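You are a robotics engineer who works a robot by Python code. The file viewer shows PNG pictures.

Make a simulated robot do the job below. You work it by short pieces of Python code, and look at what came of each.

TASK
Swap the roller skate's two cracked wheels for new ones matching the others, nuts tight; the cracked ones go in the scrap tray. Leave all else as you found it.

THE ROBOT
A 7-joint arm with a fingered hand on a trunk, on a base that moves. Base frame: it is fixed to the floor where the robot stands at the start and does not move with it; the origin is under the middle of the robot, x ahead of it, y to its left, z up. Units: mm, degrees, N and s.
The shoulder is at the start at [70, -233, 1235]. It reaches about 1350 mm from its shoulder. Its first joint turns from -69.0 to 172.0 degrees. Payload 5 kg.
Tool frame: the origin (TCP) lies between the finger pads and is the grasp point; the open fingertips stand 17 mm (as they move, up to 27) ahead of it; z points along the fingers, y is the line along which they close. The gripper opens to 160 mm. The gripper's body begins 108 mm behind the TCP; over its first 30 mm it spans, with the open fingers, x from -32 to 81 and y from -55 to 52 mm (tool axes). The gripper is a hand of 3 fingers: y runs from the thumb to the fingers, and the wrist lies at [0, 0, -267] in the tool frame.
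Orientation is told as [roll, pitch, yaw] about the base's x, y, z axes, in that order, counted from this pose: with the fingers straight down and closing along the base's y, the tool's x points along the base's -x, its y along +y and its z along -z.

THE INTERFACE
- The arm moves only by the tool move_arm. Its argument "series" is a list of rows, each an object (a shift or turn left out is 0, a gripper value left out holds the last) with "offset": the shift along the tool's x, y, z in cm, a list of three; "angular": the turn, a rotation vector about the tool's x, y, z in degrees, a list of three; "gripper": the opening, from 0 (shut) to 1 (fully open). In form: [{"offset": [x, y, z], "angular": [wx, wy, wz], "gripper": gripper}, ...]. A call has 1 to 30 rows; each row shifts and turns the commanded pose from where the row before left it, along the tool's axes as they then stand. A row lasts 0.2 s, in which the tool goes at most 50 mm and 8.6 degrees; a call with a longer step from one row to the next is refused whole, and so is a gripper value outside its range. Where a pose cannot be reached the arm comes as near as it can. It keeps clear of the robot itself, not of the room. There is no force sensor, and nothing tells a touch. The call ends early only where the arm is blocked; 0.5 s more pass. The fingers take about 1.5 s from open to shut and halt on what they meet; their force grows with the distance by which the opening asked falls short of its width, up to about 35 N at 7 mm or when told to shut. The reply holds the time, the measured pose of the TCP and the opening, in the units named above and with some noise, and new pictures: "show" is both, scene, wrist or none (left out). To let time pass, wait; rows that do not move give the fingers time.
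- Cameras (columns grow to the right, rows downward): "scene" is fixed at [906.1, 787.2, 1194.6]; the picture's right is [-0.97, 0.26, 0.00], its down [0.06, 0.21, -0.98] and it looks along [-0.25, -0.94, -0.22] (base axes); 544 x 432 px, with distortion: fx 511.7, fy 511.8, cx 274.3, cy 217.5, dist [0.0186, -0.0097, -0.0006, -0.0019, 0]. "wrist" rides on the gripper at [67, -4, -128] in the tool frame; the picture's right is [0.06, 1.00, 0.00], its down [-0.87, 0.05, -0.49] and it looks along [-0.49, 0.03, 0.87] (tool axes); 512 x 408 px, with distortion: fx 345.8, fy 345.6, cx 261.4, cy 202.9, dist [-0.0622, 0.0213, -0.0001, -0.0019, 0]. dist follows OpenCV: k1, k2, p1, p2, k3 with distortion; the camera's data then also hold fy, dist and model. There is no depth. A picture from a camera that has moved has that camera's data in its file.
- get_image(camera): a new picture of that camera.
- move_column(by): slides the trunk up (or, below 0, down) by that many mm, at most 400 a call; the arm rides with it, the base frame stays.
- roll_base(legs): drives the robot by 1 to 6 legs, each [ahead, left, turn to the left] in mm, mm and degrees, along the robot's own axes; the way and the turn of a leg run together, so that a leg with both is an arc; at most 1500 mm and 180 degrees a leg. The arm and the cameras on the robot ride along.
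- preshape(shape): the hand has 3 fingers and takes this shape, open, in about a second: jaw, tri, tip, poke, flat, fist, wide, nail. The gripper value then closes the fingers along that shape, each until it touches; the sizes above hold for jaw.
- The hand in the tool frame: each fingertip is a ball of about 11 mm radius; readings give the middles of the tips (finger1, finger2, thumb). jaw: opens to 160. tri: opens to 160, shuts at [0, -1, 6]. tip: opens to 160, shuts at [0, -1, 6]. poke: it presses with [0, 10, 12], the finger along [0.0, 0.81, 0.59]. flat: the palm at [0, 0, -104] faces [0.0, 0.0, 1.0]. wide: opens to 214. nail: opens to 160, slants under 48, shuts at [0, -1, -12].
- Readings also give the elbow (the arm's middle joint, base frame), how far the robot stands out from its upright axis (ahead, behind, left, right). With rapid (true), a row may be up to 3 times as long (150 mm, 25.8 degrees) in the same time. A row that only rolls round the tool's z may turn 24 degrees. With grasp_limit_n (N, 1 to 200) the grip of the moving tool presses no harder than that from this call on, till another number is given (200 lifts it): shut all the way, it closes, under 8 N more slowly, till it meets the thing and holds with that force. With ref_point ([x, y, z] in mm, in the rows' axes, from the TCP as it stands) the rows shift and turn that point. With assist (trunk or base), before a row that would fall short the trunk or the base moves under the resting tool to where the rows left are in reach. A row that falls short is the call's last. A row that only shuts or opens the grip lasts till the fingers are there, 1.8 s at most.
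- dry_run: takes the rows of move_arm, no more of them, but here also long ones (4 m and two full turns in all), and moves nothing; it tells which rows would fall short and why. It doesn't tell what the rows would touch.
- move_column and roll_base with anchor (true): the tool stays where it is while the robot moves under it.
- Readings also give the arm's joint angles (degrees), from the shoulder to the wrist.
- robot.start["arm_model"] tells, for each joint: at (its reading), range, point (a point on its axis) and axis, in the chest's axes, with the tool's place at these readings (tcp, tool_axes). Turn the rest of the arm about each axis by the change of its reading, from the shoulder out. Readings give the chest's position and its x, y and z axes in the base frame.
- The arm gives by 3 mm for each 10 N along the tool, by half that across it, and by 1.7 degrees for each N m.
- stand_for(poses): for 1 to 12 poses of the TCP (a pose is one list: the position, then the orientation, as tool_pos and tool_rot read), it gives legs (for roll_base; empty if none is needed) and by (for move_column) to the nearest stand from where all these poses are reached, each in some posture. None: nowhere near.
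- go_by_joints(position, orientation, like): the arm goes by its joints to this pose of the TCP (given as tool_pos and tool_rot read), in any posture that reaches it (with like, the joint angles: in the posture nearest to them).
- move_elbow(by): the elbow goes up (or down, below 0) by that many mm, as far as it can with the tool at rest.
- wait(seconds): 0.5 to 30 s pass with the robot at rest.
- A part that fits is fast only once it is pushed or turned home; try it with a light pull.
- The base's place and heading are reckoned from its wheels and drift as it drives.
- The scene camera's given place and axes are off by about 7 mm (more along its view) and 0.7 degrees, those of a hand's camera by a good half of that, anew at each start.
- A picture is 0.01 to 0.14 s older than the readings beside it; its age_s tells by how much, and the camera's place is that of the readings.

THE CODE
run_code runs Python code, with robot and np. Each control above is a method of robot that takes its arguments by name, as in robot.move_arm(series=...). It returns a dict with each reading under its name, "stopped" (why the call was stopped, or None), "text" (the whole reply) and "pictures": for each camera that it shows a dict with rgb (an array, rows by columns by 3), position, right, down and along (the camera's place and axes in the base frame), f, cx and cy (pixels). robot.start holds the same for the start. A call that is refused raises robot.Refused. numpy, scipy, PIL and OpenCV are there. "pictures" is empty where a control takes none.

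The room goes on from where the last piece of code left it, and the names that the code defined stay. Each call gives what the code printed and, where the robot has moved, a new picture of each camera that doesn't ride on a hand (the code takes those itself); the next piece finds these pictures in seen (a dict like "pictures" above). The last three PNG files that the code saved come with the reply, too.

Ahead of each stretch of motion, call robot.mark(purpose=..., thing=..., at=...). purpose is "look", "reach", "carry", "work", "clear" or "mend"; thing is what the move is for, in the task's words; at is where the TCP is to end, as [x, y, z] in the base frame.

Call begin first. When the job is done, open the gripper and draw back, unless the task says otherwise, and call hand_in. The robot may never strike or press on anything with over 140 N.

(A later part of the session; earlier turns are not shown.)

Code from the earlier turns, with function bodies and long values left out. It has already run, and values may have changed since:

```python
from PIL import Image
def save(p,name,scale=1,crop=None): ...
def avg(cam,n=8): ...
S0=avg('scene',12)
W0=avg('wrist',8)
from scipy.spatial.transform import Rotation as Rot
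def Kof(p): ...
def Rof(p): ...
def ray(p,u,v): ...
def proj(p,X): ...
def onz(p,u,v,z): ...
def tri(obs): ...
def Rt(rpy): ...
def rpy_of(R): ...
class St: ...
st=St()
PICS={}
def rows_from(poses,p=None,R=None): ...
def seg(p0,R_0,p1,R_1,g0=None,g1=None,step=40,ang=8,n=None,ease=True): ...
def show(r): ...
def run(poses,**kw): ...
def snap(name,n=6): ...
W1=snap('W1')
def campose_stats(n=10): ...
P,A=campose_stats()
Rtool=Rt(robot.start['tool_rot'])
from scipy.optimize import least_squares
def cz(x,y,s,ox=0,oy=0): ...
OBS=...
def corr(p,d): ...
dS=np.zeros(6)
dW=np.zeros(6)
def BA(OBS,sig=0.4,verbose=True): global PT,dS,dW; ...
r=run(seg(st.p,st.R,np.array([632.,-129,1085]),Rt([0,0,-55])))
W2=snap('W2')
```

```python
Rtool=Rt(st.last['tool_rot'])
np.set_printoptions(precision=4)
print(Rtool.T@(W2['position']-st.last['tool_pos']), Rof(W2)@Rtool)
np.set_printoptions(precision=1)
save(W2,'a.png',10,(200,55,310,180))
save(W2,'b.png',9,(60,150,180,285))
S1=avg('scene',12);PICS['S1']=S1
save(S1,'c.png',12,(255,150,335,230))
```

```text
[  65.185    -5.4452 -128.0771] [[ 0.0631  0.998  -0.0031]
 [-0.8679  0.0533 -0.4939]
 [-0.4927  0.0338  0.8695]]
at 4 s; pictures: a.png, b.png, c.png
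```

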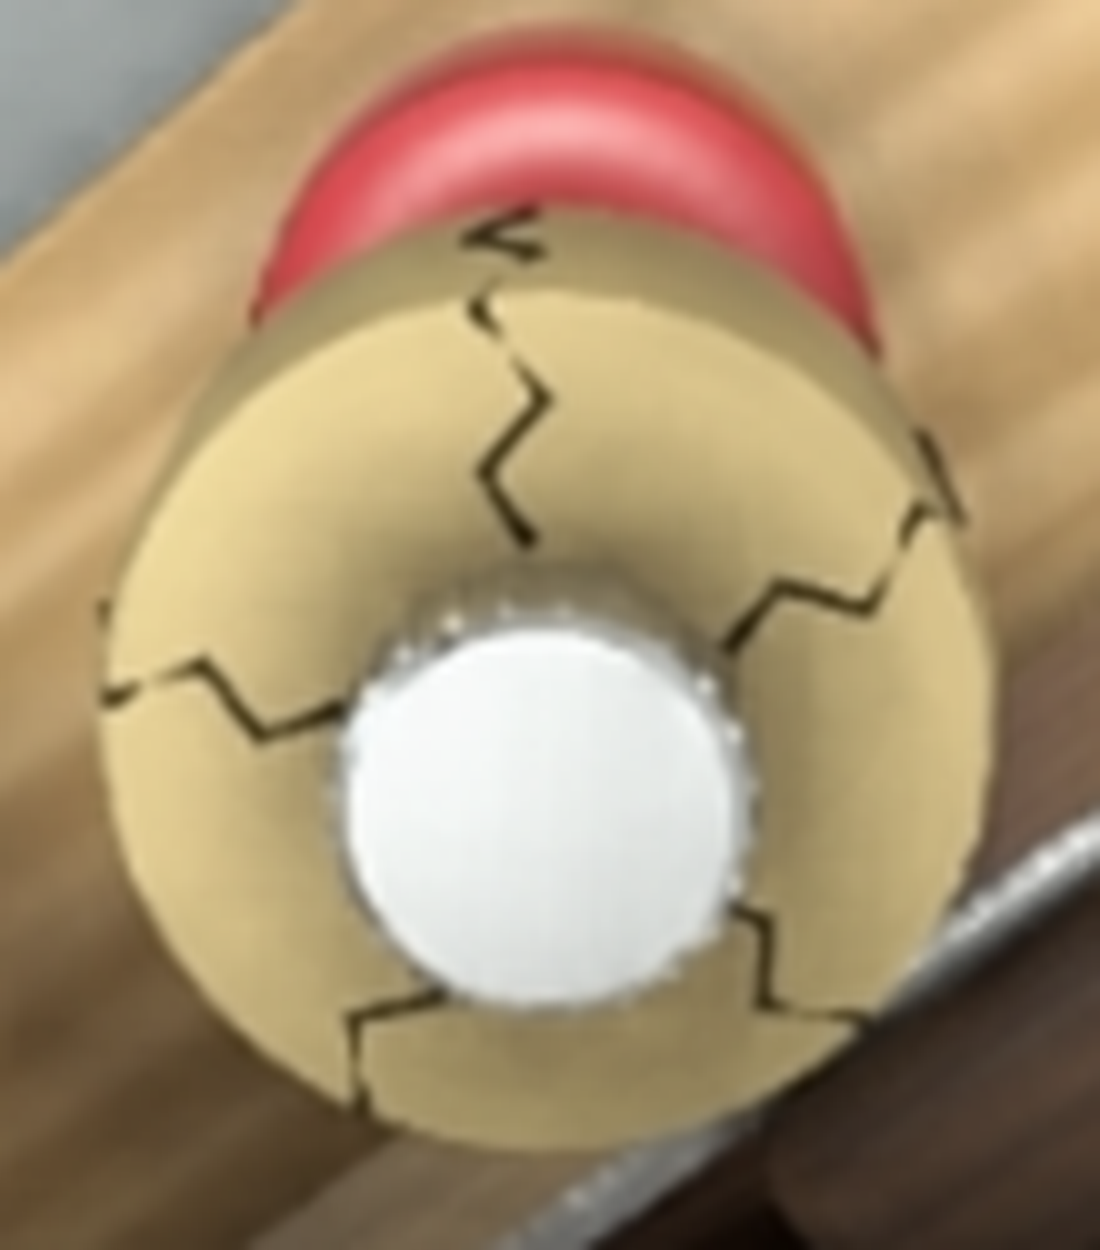

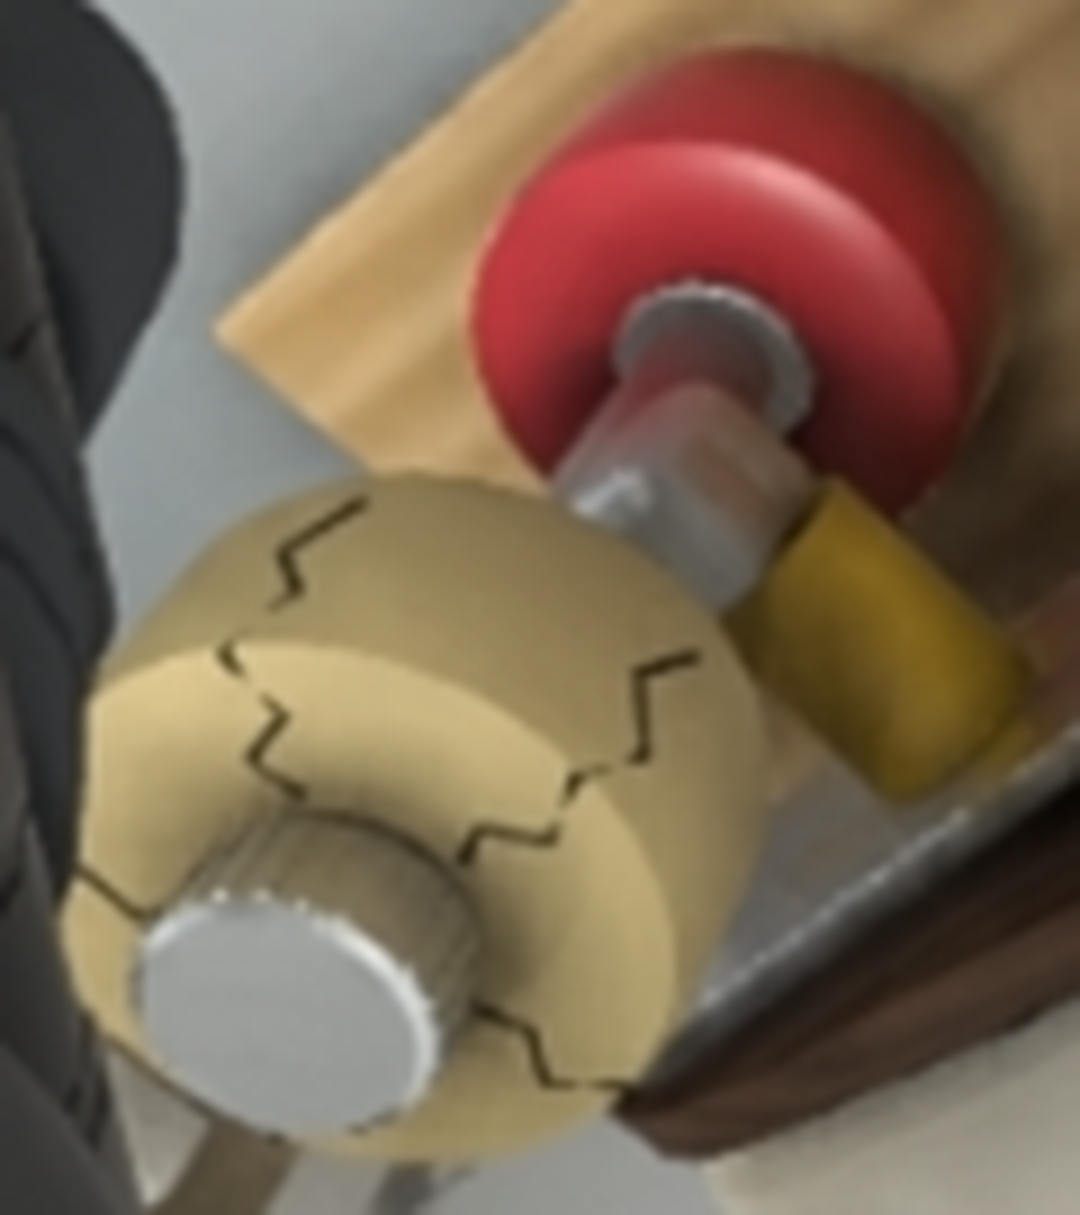

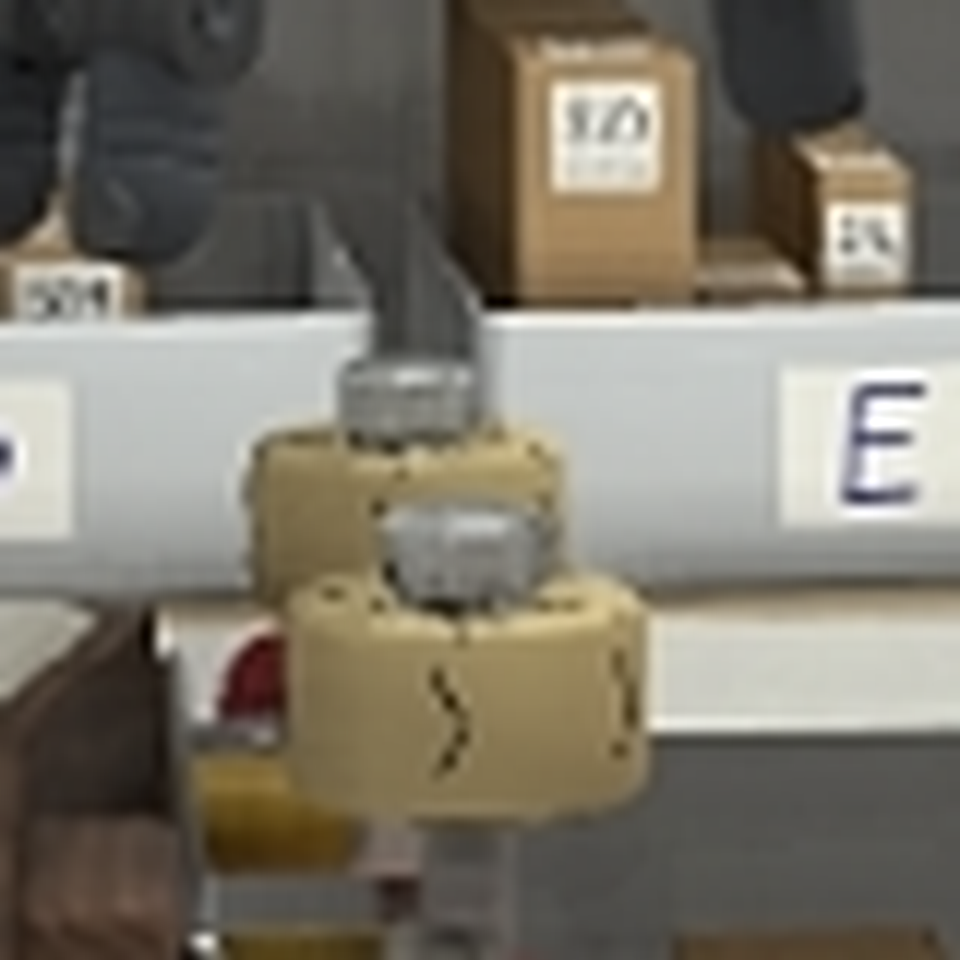

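```python
OBS['nut1']['W2']=cz(541,816,10,200,55)
OBS['nut2']={'W2':cz(282,1020,9,60,150),'S0':cz(411*10/12+100,372*10/12-200,10,245,170)}
OBS['skb']['W2']=cz(729,6,2.5)
OBS['bolt']['W2']=cz(879,173,2.5)
OBS['c4']['W2']=cz(1157,311,2.5)
OBS['peg2']['W2']=cz(1238,156,2.5)
OBS['k1']={'W1':cz(441,443,9,55,105),'W2':cz(476,305,10,200,55)}
OBS['k2']={'W1':cz(590,701,9,55,105),'W2':cz(868,609,10,200,55)}
OBS['k3']={'W1':cz(440,852,9,55,105),'W2':cz(767,1002,10,200,55)}
OBS['k4']={'W1':cz(408,524,9,55,105),'W2':cz(484,471,10,200,55)}
OBS['k5']={'W1':cz(494,381,9,55,105),'W2':cz(466,240,10,200,55)}
s=BA(OBS)
def C(k): return corr(PICS[k],dS if k[0]=='S' else dW)
from PIL import ImageDraw
def circ(c,r,n=90):
    t=np.linspace(0,2*np.pi,n); return np.array(c)+np.c_[r*np.cos(t),r*np.sin(t),0*t]
def overlay(p,curves,name,scale,crop,dots=True):
    im=Image.fromarray(p['rgb']).crop(crop); im=im.resize((int(im.width*scale),int(im.height*scale)),Image.BICUBIC)
    d=ImageDraw.Draw(im)
    cols=['lime','cyan','magenta','yellow','red','orange','white']
    for i,cv in enumerate(curves):
        uv=(proj(p,cv)+.5-np.array(crop[:2]))*scale
        for u,v in uv: d.ellipse([u-1.2,v-1.2,u+1.2,v+1.2],fill=cols[i%7])
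    im.save(name)
def nutcurves(c,h=14,rn=12):
    c=np.array(c); z=np.array([0,0,1.])
    return [circ(c,rn-1),circ(c-z*h,rn),circ(c-z*(h+2),27),circ(c-z*(h+30),28.5)]
overlay(C('W2'),nutcurves(PT['nut1']),'a.png',10,(200,55,310,180))
overlay(C('W2'),nutcurves(PT['nut2']),'b.png',9,(60,150,180,285))
overlay(C('W1'),nutcurves(PT['nut1']),'c.png',9,(55,105,175,215))
```

```text
dS [0.66, 5.24, 1.7, 0.49, 0.55, -0.43] dW [-0.29, 1.45, -2.63, -0.0, -0.1, -0.06] sd [1.65, 2.16, 3.35, 0.2, 0.16, 0.18] cost 18.508916611306724
redA [622.7  75.4 889.5] [2.  1.5 4.3] {'S0': 0.2, 'W0': 0.2, 'W1': 0.0}
blueA [642.9 165.2 890. ] [2.1 1.7 4.1] {'S0': 0.1, 'W0': 0.1, 'W1': 0.1}
blueB [708.7  56.1 889.1] [2.4 1.7 4.3] {'S0': 0.3, 'W0': 0.2, 'W1': 0.2}
redB [783.6 136.7 889.5] [2.7 2.1 4.1] {'S0': 0.1, 'W0': 0.2, 'W1': 0.2}
peg1 [728.7 146.  870.5] [2.5 1.9 4.2] {'S0': 0.2, 'W0': 0.2, 'W1': 0.2}
peg2 [794.3  36.9 869.3] [2.9 1.9 4.3] {'S0': 0.6, 'W0': 0.2, 'W1': 0.7, 'W2': 0.1}
c1 [606.6 221.7 857.2] [2.1 1.8 4.2] {'S0': 0.2, 'W0': 0.5, 'W1': 0.4}
c2 [871.2 163.2 856.2] [3.1 2.4 4.2] {'S0': 0.3, 'W0': 0.2, 'W1': 0.4}
c3 [566.4  39.9 856.7] [1.9 1.4 4.5] {'S0': 0.2, 'W0': 0.0, 'W1': 0.1}
c4 [830.4 -18.9 855.9] [3.1 2.  4.4] {'S0': 0.2, 'W1': 0.8, 'W2': 0.7}
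skb [610.3 -50.4 859.2] [2.  1.4 4.6] {'S0': 0.3, 'W0': 0.5, 'W1': 0.2, 'W2': 0.4}
nut1 [ 632.5 -128.9 1014.2] [2.1 1.5 4.4] {'S0': 0.2, 'W1': 0.2, 'W2': 0.2}
bolt [695.1 -56.4 855.7] [2.5 1.6 4.6] {'W0': 0.4, 'W1': 0.9, 'W2': 0.3}
nut2 [ 598.  -282.8 1013.5] [2.1 3.5 5.1] {'W2': 0.1, 'S0': 0.4}
k1 [ 612.  -109.4 1003.4] [2.  1.4 4.4] {'W1': 0.1, 'W2': 0.1}
k2 [ 642.2 -108.7 1002.9] [2.2 1.5 4.5] {'W1': 0.1, 'W2': 0.1}
k3 [ 653.7 -132.3 1004. ] [2.3 1.7 4.6] {'W1': 0.1, 'W2': 0.1}
k4 [ 618.4 -116.7 1004. ] [2.  1.5 4.5] {'W1': 0.2, 'W2': 0.2}
k5 [ 610.5 -109.   989. ] [2.  1.4 4.5] {'W1': 0.3, 'W2': 0.2}
at 4 s; pictures: a.png, b.png, c.png
```

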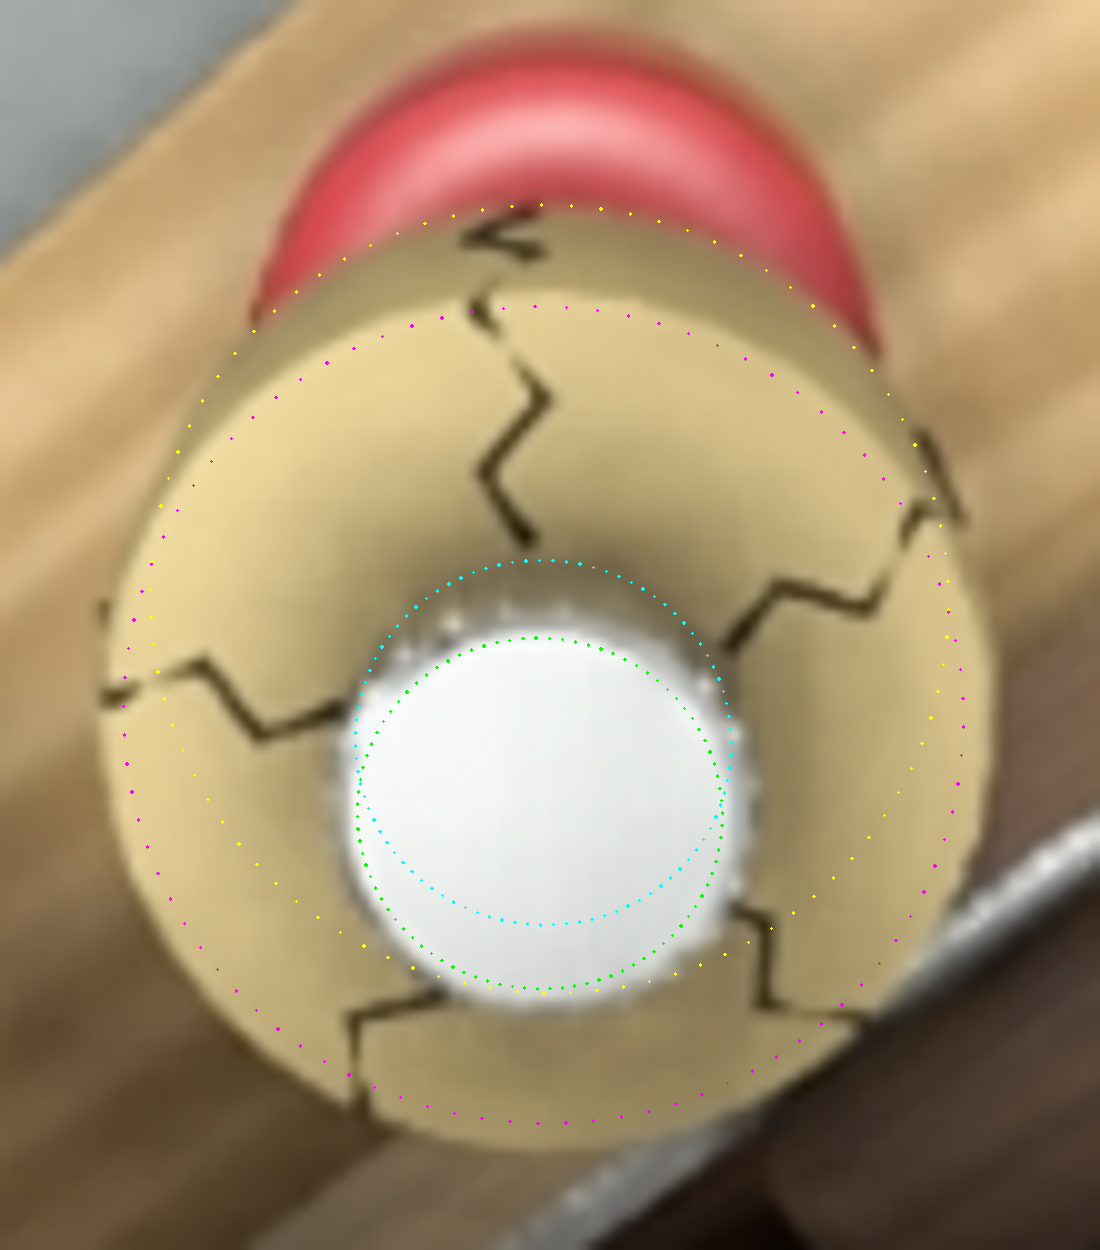

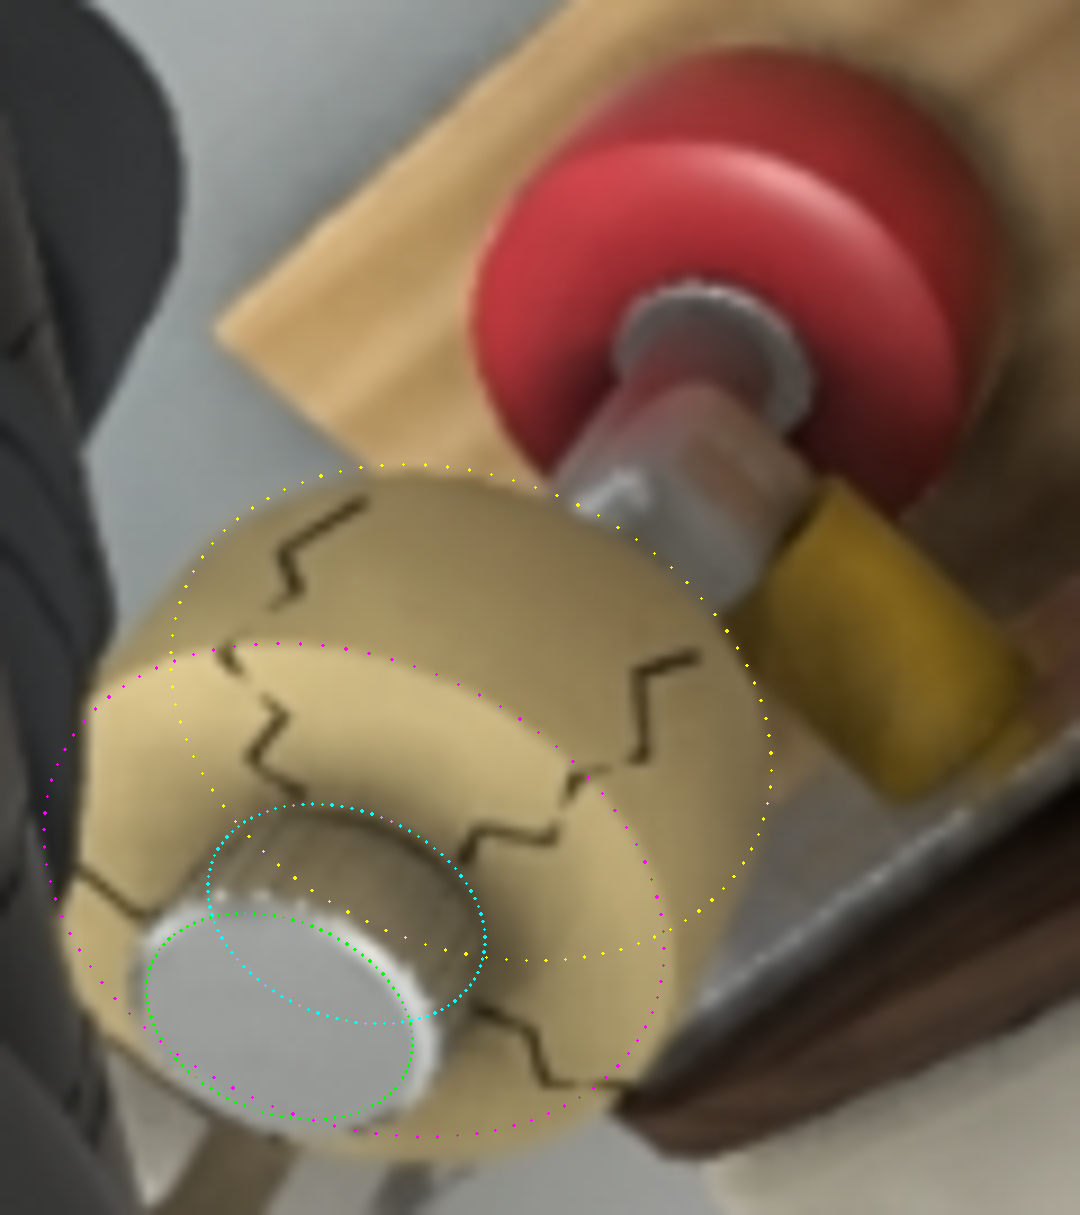

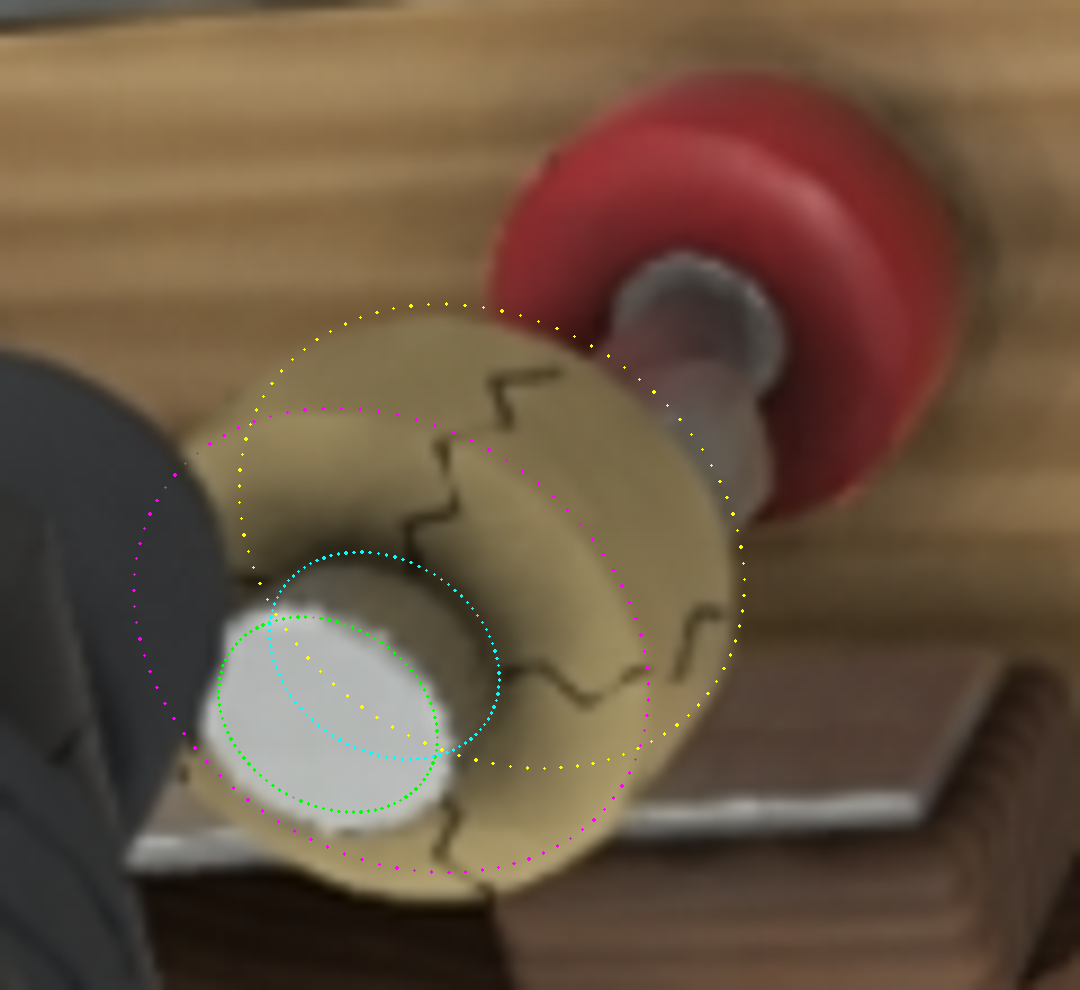

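```python
N1=PT['nut1'].copy(); N2=PT['nut2'].copy()
def tcp_for(c,yaw,z,off=(0,2.2)):
    R=Rt([0,0,yaw]); p=np.array([c[0],c[1],z],float)-R@np.array([off[0],off[1],0]); return p,R
robot.mark(purpose='reach',thing='nut of the near cracked wheel',at=[632,-129,1021])
st.p=np.array(st.last['tool_pos'])
p,R=tcp_for(N1,-72,1036)
ps=seg(st.p,st.R,p,R,g0=1,g1=34/160,n=7)
r=run(ps); print(p)
W3=snap('W3'); save(W3,'a.png',2.5)
S2=avg('scene',12);PICS['S2']=S2
save(S2,'c.png',12,(255,150,335,230))
```

```text
t 6.7 pos [630.8, -135.6, 1037.6] rot [0.0, 0.4, -71.8] open 31.8 stop None
  tips [[15.3, 20.5, 4.4], [-15.2, 21.2, 4.0], [-0.5, -23.3, 1.7]] J [127.7, 33.9, -117.3, 122.6, -69.1, 23.1, 157.3]
[ 630.5 -129.6 1036. ]
at 7 s; pictures: scene, a.png, c.png
```

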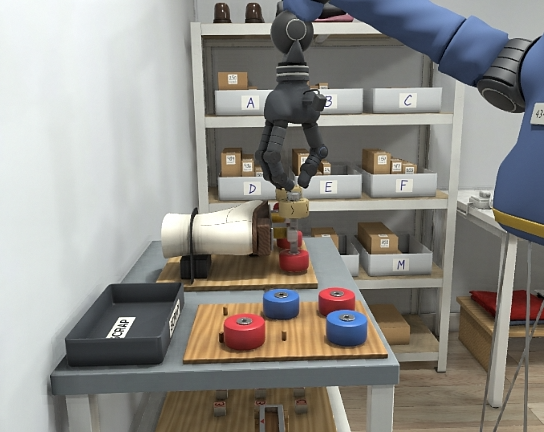

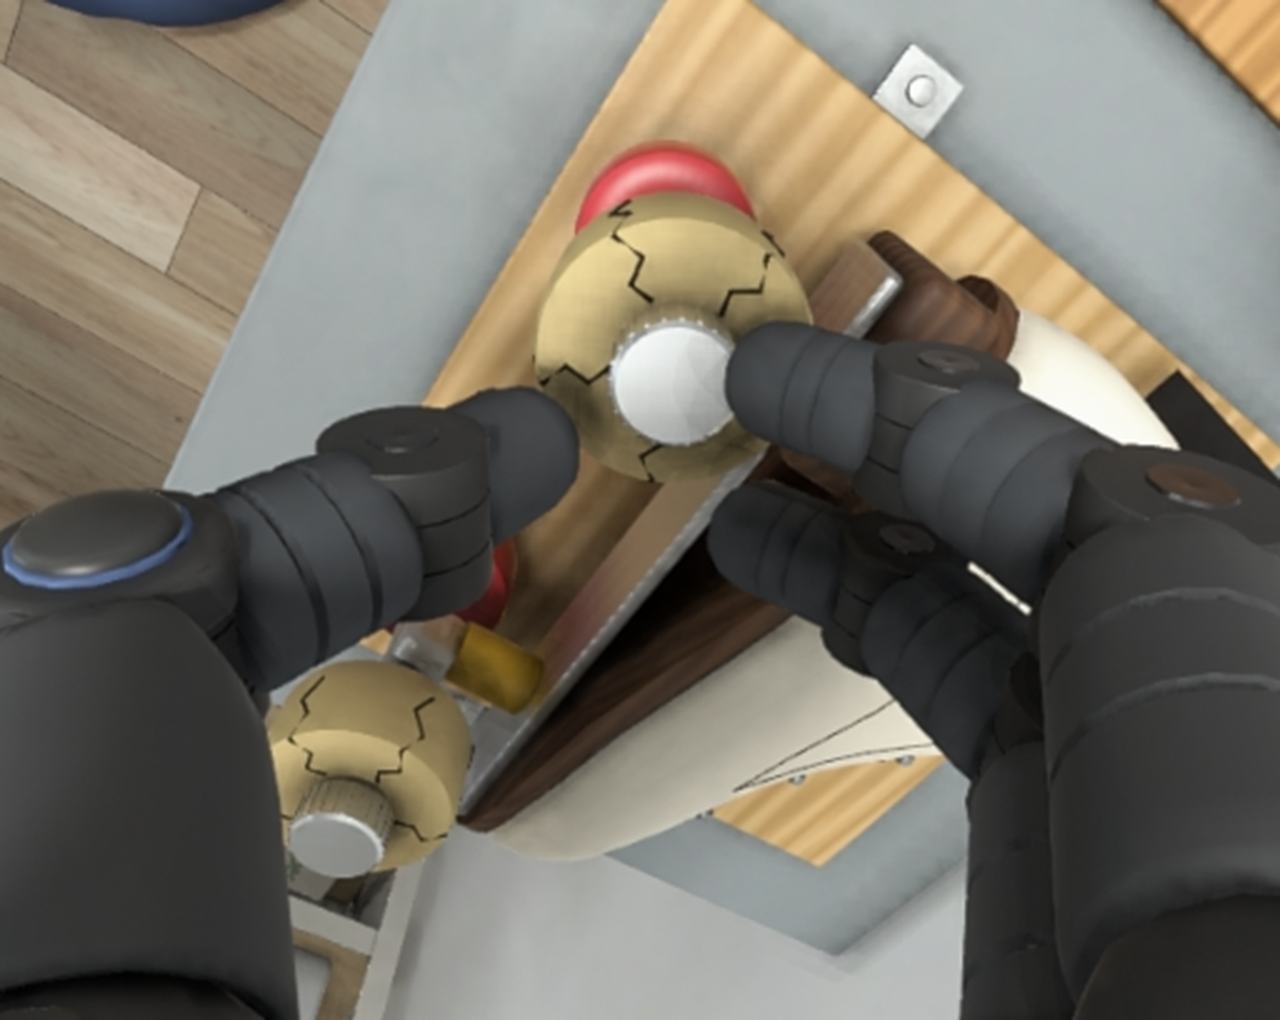

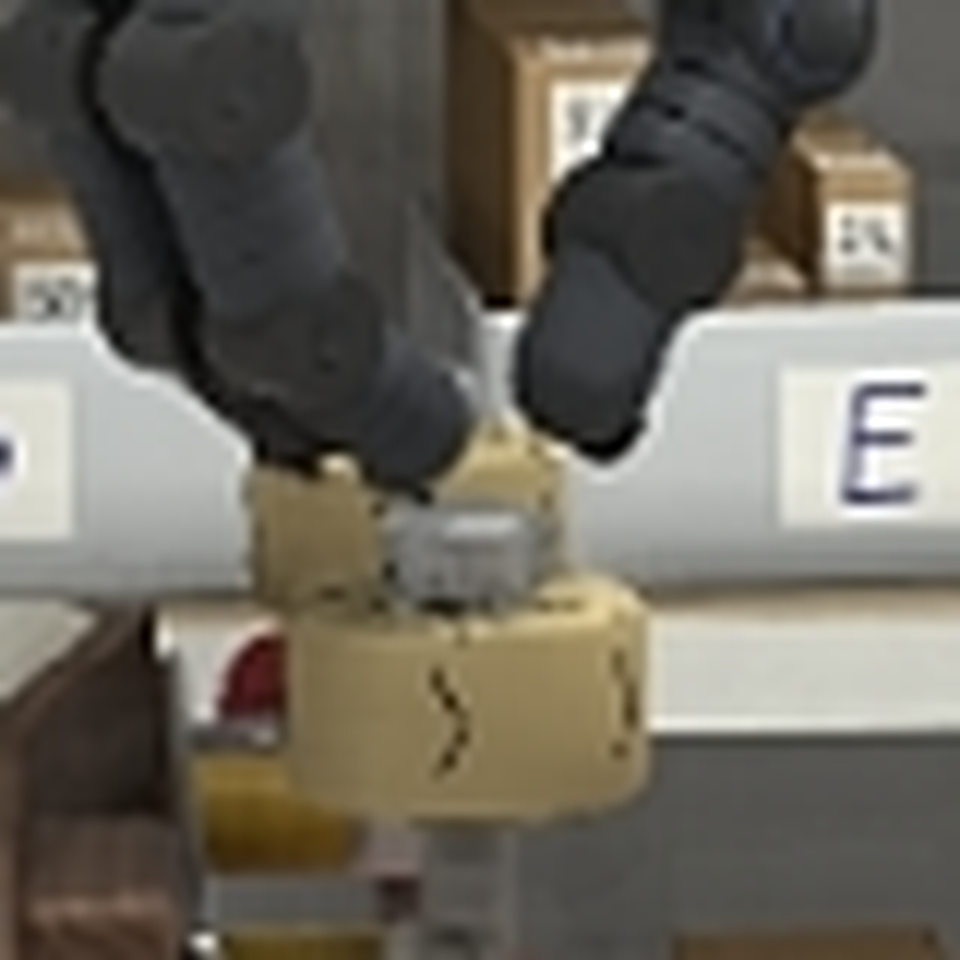

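```python
st.p=np.array([631.6,-134.7,1038.8])
print(st.last['text'])
Rtool=Rt(st.last['tool_rot'])
print(Rtool.T@(W3['position']-st.last['tool_pos']))
def tipsW(r): return np.array(r['tool_pos'])+np.array(r['fingertips'])@Rt(r['tool_rot']).T
def sph(p,c,r=11,n=60):
    d=c-p['position']; L=np.linalg.norm(d); d/=L
    a=np.cross(d,[0,0,1.]);a/=np.linalg.norm(a);b=np.cross(d,a)
    t=np.linspace(0,2*np.pi,n); rr=r*np.sqrt(1-(r/L)**2)
    return c-d*r*r/L+rr*(np.outer(np.cos(t),a)+np.outer(np.sin(t),b))
def nutcurves(c,h=11,rn=13):
    c=np.array(c); z=np.array([0,0,1.])
    return [circ(c,rn-1),circ(c-z*h,rn),circ(c-z*(h+3),29)]
c=C('W3')
overlay(c,nutcurves(PT['nut1'])+[sph(c,t) for t in tipsW(st.last)],'a.png',6,(170,60,360,260))
overlay(c,nutcurves(PT['nut2']),'b.png',9,(95,255,205,365))
c=C('S2')
overlay(c,nutcurves(PT['nut1'])+[sph(c,t) for t in tipsW(st.last)],'c.png',12,(255,150,335,230))
```

```text
time: 6.7
tool_pos: [630.8, -135.6, 1037.6]
tool_rot: [0.0, 0.4, -71.8]
opening: 31.8
shape: jaw
fingertips: [[15.3, 20.5, 4.4], [-15.2, 21.2, 4.0], [-0.5, -23.3, 1.7]]
joint angles: [127.7, 33.9, -117.3, 122.6, -69.1, 23.1, 157.3]
elbow: [464.7, -517.8, 1514.2]
joints allow a turn about the tool's z of: [10.0, -330.0]
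trunk travel left (down, up): [-625.0, 315.0]
robot x, y, heading: [-1.4, -2.0, -0.1]
stands out: [709.0, 280.0, 280.0, 617.0]
chest position: [5.9, -4.4, 1234.0]
chest axes: [[1.0, 0.0, -0.0041], [0.0, 1.0, 0.0035], [0.0041, -0.0035, 1.0]]
[  67.4   -3.6 -129.4]
at 7 s; pictures: a.png, b.png, c.png
```

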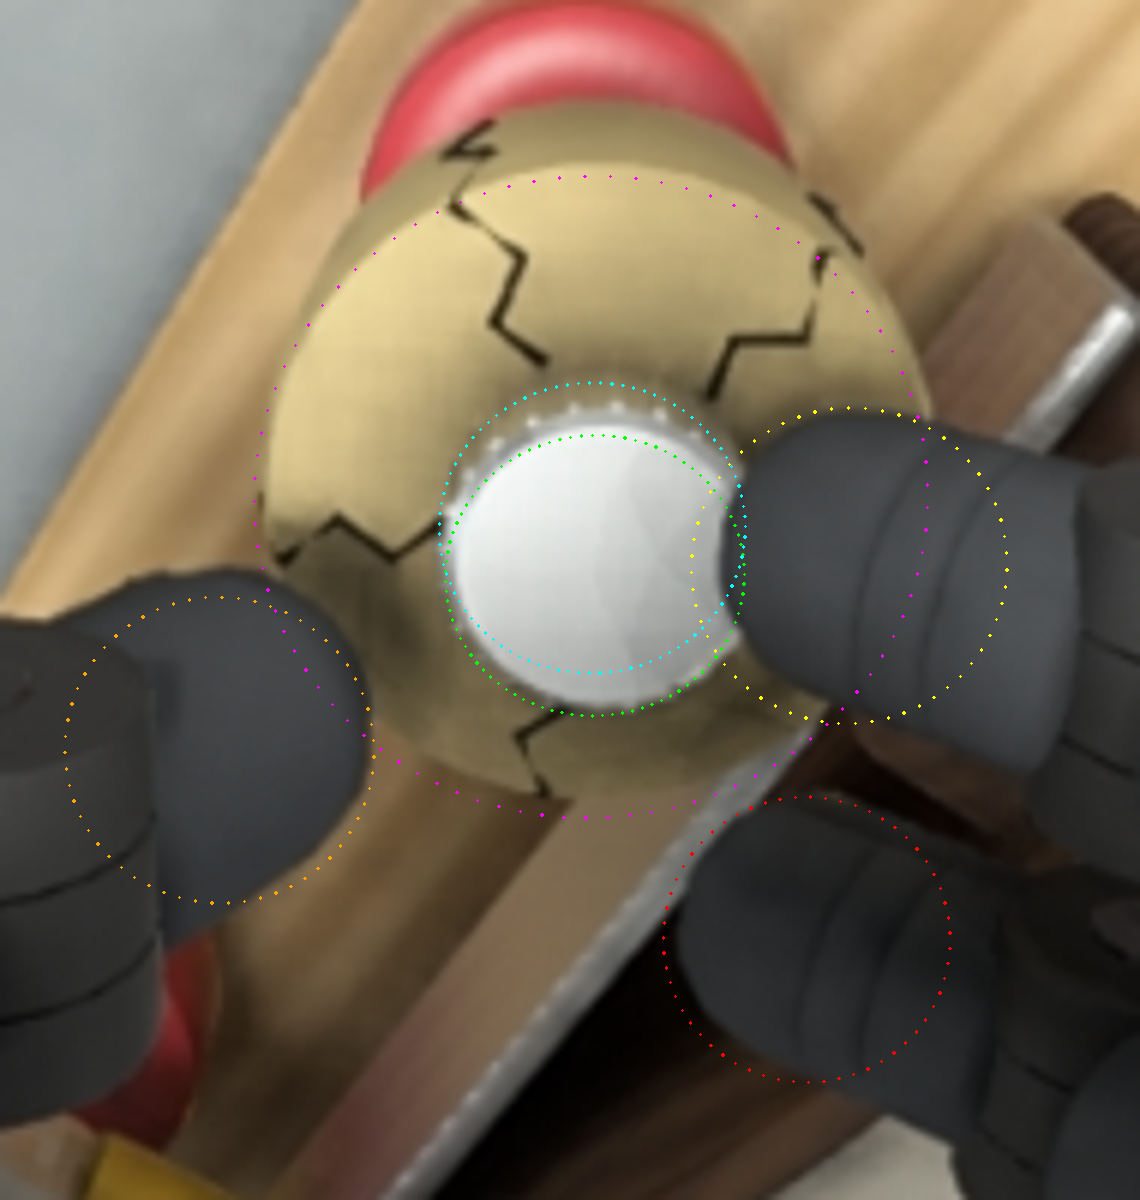

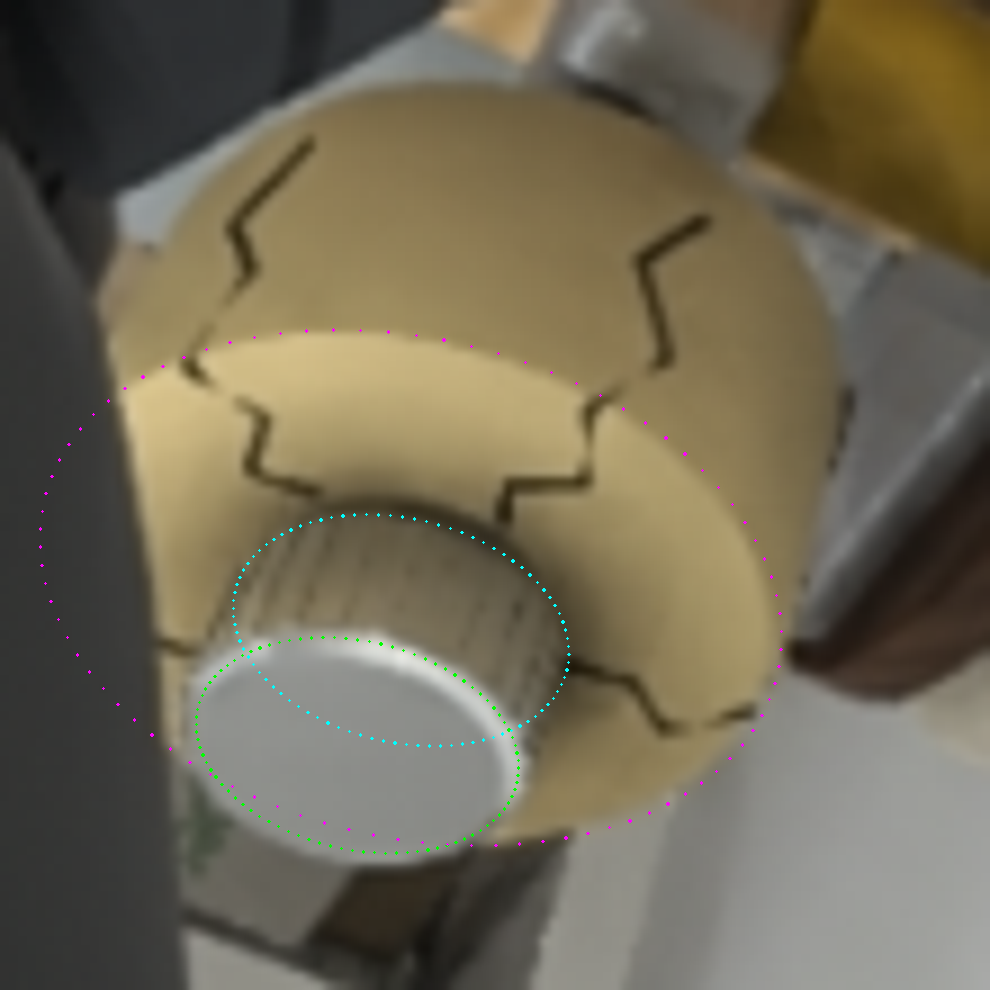

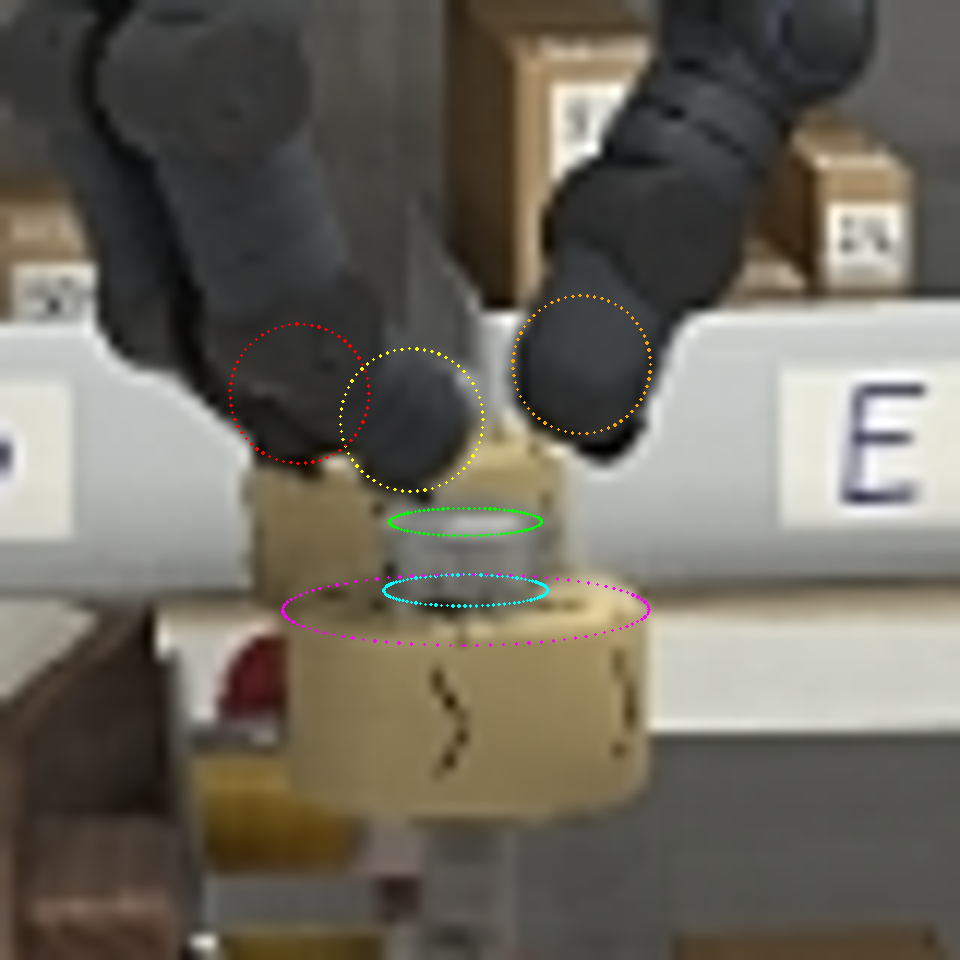

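```python
a=lambda x,y: cz(x,y,6,170,60)
OBS['nut1']['W3']=a(595,564); OBS['k1']['W3']=a(453,207);OBS['k2']['W3']=a(806,339);OBS['k3']['W3']=a(521,737);OBS['k4']['W3']=a(494,322);OBS['k5']['W3']=a(447,155)
OBS['bolt']['W3']=cz(920,90,2.5)
OBS['nut2']['W3']=cz(348,759,9,95,255); OBS['nut2']['W2']=cz(279,1026,9,60,150)
for n,p2,p3 in zip('abcdefg',[(223,655),(284,716),(251,757),(572,782),(554,838),(476,832),(550,1083)],[(187,366),(266,417),(251,468),(593,408),(586,482),(509,487),(668,729)]):
    OBS['m'+n]={'W2':cz(*p2,9,60,150),'W3':cz(*p3,9,95,255)}
s=BA(OBS)
c=C('W3')
overlay(c,nutcurves(PT['nut2'],12.5),'b.png',9,(95,255,205,365))
```

```text
dS [0.66, 8.69, -0.39, 0.17, 0.6, -0.34] dW [1.52, 3.1, -3.1, -0.11, -0.05, 0.11] sd [1.19, 2.14, 3.5, 0.17, 0.15, 0.16] cost 334.1884916403424
redA [623.5  76.2 890.9] [1.3 1.2 4.2] {'S0': 0.2, 'W0': 0.2, 'W1': 0.0}
blueA [643.5 166.1 890.9] [1.4 1.3 4.2] {'S0': 0.1, 'W0': 0.1, 'W1': 0.0}
blueB [709.5  57.  890.4] [1.6 1.4 4.2] {'S0': 0.3, 'W0': 0.2, 'W1': 0.1}
redB [784.4 137.8 890.2] [1.9 1.6 4.2] {'S0': 0.1, 'W0': 0.2, 'W1': 0.2}
peg1 [729.3 146.9 871.4] [1.7 1.5 4.2] {'S0': 0.2, 'W0': 0.2, 'W1': 0.2}
peg2 [795.   38.1 870.6] [1.9 1.5 4.2] {'S0': 0.7, 'W0': 0.2, 'W1': 0.7, 'W2': 0.1}
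c1 [607.1 222.4 858. ] [1.5 1.4 4.2] {'S0': 0.2, 'W0': 0.5, 'W1': 0.3}
c2 [871.8 164.5 856.7] [2.2 1.9 4.3] {'S0': 0.3, 'W0': 0.1, 'W1': 0.4}
c3 [567.1  40.5 858.4] [1.2 1.1 4.3] {'S0': 0.2, 'W0': 0.1, 'W1': 0.2}
c4 [831.1 -17.7 857.3] [2.1 1.7 4.3] {'S0': 0.3, 'W1': 0.8, 'W2': 0.8}
skb [611.2 -49.5 861.4] [1.3 1.1 4.4] {'S0': 0.3, 'W0': 0.6, 'W1': 0.3, 'W2': 0.5}
nut1 [ 633.8 -127.8 1016.2] [1.3 1.1 4.3] {'S0': 0.2, 'W1': 0.2, 'W2': 0.2, 'W3': 0.4}
bolt [695.7 -55.1 858. ] [1.6 1.2 4.4] {'W0': 0.4, 'W1': 0.8, 'W2': 0.6, 'W3': 0.2}
nut2 [ 599.9 -280.1 1017.7] [1.4 2.6 4.6] {'W2': 0.3, 'S0': 0.6, 'W3': 0.3}
k1 [ 613.7 -108.6 1004.3] [1.2 1.  4.3] {'W1': 0.3, 'W2': 0.2, 'W3': 0.3}
k2 [ 643.9 -107.7 1004.1] [1.4 1.1 4.4] {'W1': 0.1, 'W2': 0.4, 'W3': 0.4}
k3 [ 655.3 -133.4 1003.3] [1.7 1.7 5. ] {'W1': 1.0, 'W2': 2.4, 'W3': 47.8}
k4 [ 620.  -115.7 1005.3] [1.2 1.1 4.4] {'W1': 0.1, 'W2': 0.4, 'W3': 0.3}
k5 [ 612.1 -107.7  990.6] [1.2 1.  4.4] {'W1': 0.2, 'W2': 0.8, 'W3': 0.7}
ma [ 579.7 -260.6 1004.1] [1.3 2.9 4.9] {'W2': 0.1, 'W3': 0.1}
mb [ 586.4 -261.1 1006.2] [1.3 2.9 4.9] {'W2': 0.1, 'W3': 0.1}
mc [ 586.1 -267.2 1005.7] [1.3 3.  4.9] {'W2': 0.1, 'W3': 0.1}
md [ 608.4 -255.7 1001.7] [1.4 3.  5. ] {'W2': 0.0, 'W3': 0.0}
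me [ 609.6 -256.7 1007.7] [1.4 3.  4.9] {'W2': 0.1, 'W3': 0.1}
mf [ 604.4 -263.8 1003.8] [1.4 3.1 5. ] {'W2': 0.1, 'W3': 0.1}
mg [ 621.8 -281.9 1006.6] [1.5 3.4 5. ] {'W2': 0.1, 'W3': 0.1}
at 7 s; pictures: b.png
```

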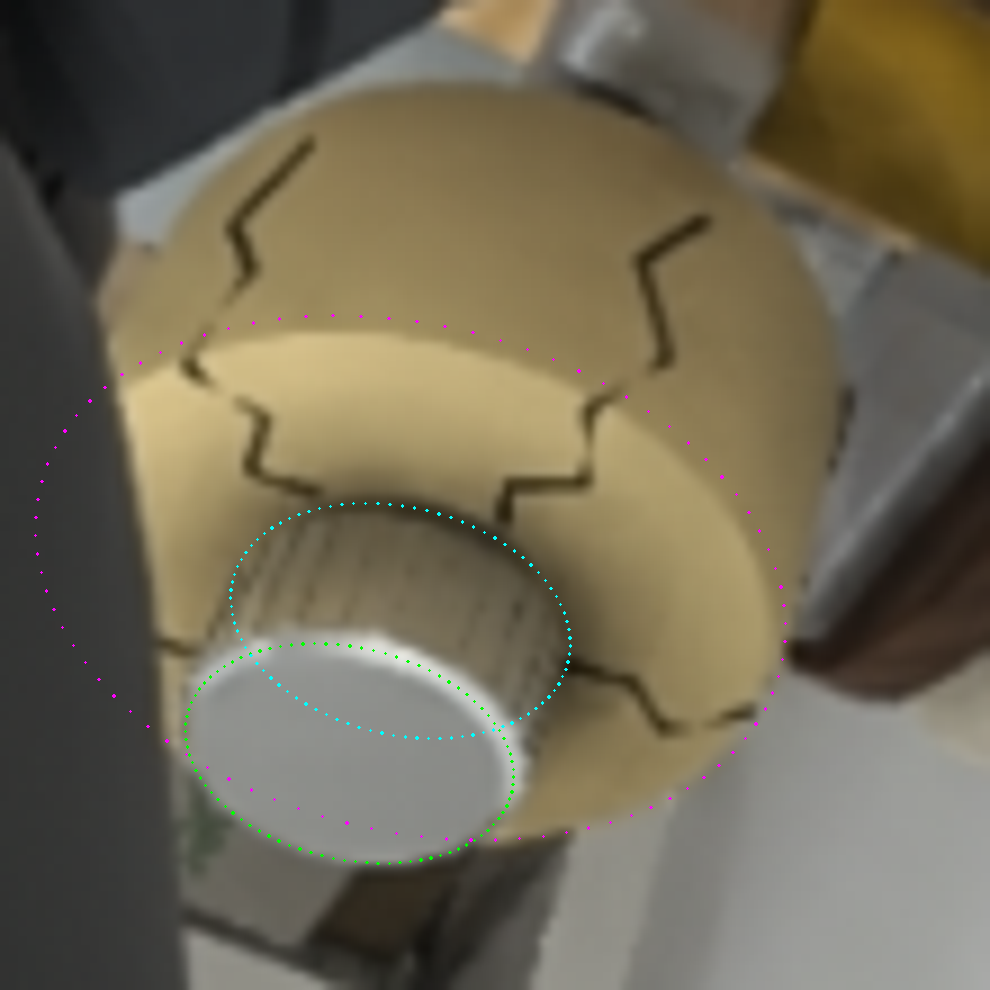

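```python
del OBS['k3']['W3']
s=BA(OBS,verbose=False); print(dS,dW,PT['nut1'],PT['nut2'],PT['k4'],s.cost)
N1=PT['nut1'].copy(); N2=PT['nut2'].copy()
def ease(p0,R_0,p1,R_1,g0=None,g1=None,n=5):
    rv=Rot.from_matrix(R_0.T@R_1).as_rotvec(); out=[]
    for i in range(1,n+1):
        t=i/n; t=t*t*(3-2*t)
        g=None if g1 is None else (g1 if g0 is None else g0+(g1-g0)*t)
        out.append((p0+(p1-p0)*t,R_0@Rot.from_rotvec(rv*t).as_matrix(),g))
    return out
p,R=tcp_for(N1,-72,1027)
p=p+[0.8,0.9,1.2]
ps=ease(st.p,st.R,p+[0,0,7],R,g1=46/160,n=2)+ease(p+[0,0,7],R,p,R,n=2)
r=run(ps); print(p)
def look(name,curves=None,wc=(160,70,370,270),sc=(255,150,335,230)):
    W=snap('W'+name); Sx=avg('scene',10);PICS['S'+name]=Sx
    c=C('W'+name); cv=list(curves or [])
    overlay(c,cv+[sph(c,t) for t in tipsW(st.last)],'a.png',5,wc)
    c=C('S'+name)
    overlay(c,cv+[sph(c,t,n=25) for t in tipsW(st.last)],'c.png',960/(sc[2]-sc[0]),sc)
look('4',nutcurves(N1,12))
```

```text
[ 0.5  9.4 -0.6  0.1  0.6 -0.3] [ 1.6  3.5 -3.  -0.2 -0.   0.1] [ 634.  -128.  1016.3] [ 600.1 -279.6 1018.2] [ 620.2 -115.9 1005.1] 29.233528634231227
t 7.9 pos [632.7, -126.3, 1027.7] rot [0.0, 0.3, -71.8] open 45.5 stop None
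  tips [[14.5, 33.3, 6.0], [-15.1, 32.6, 5.6], [-0.5, -36.1, 5.7]] J [127.0, 32.8, -117.8, 122.4, -68.1, 22.4, 158.1]
[ 632.7 -127.8 1028.2]
at 8 s; pictures: scene, a.png, c.png
```

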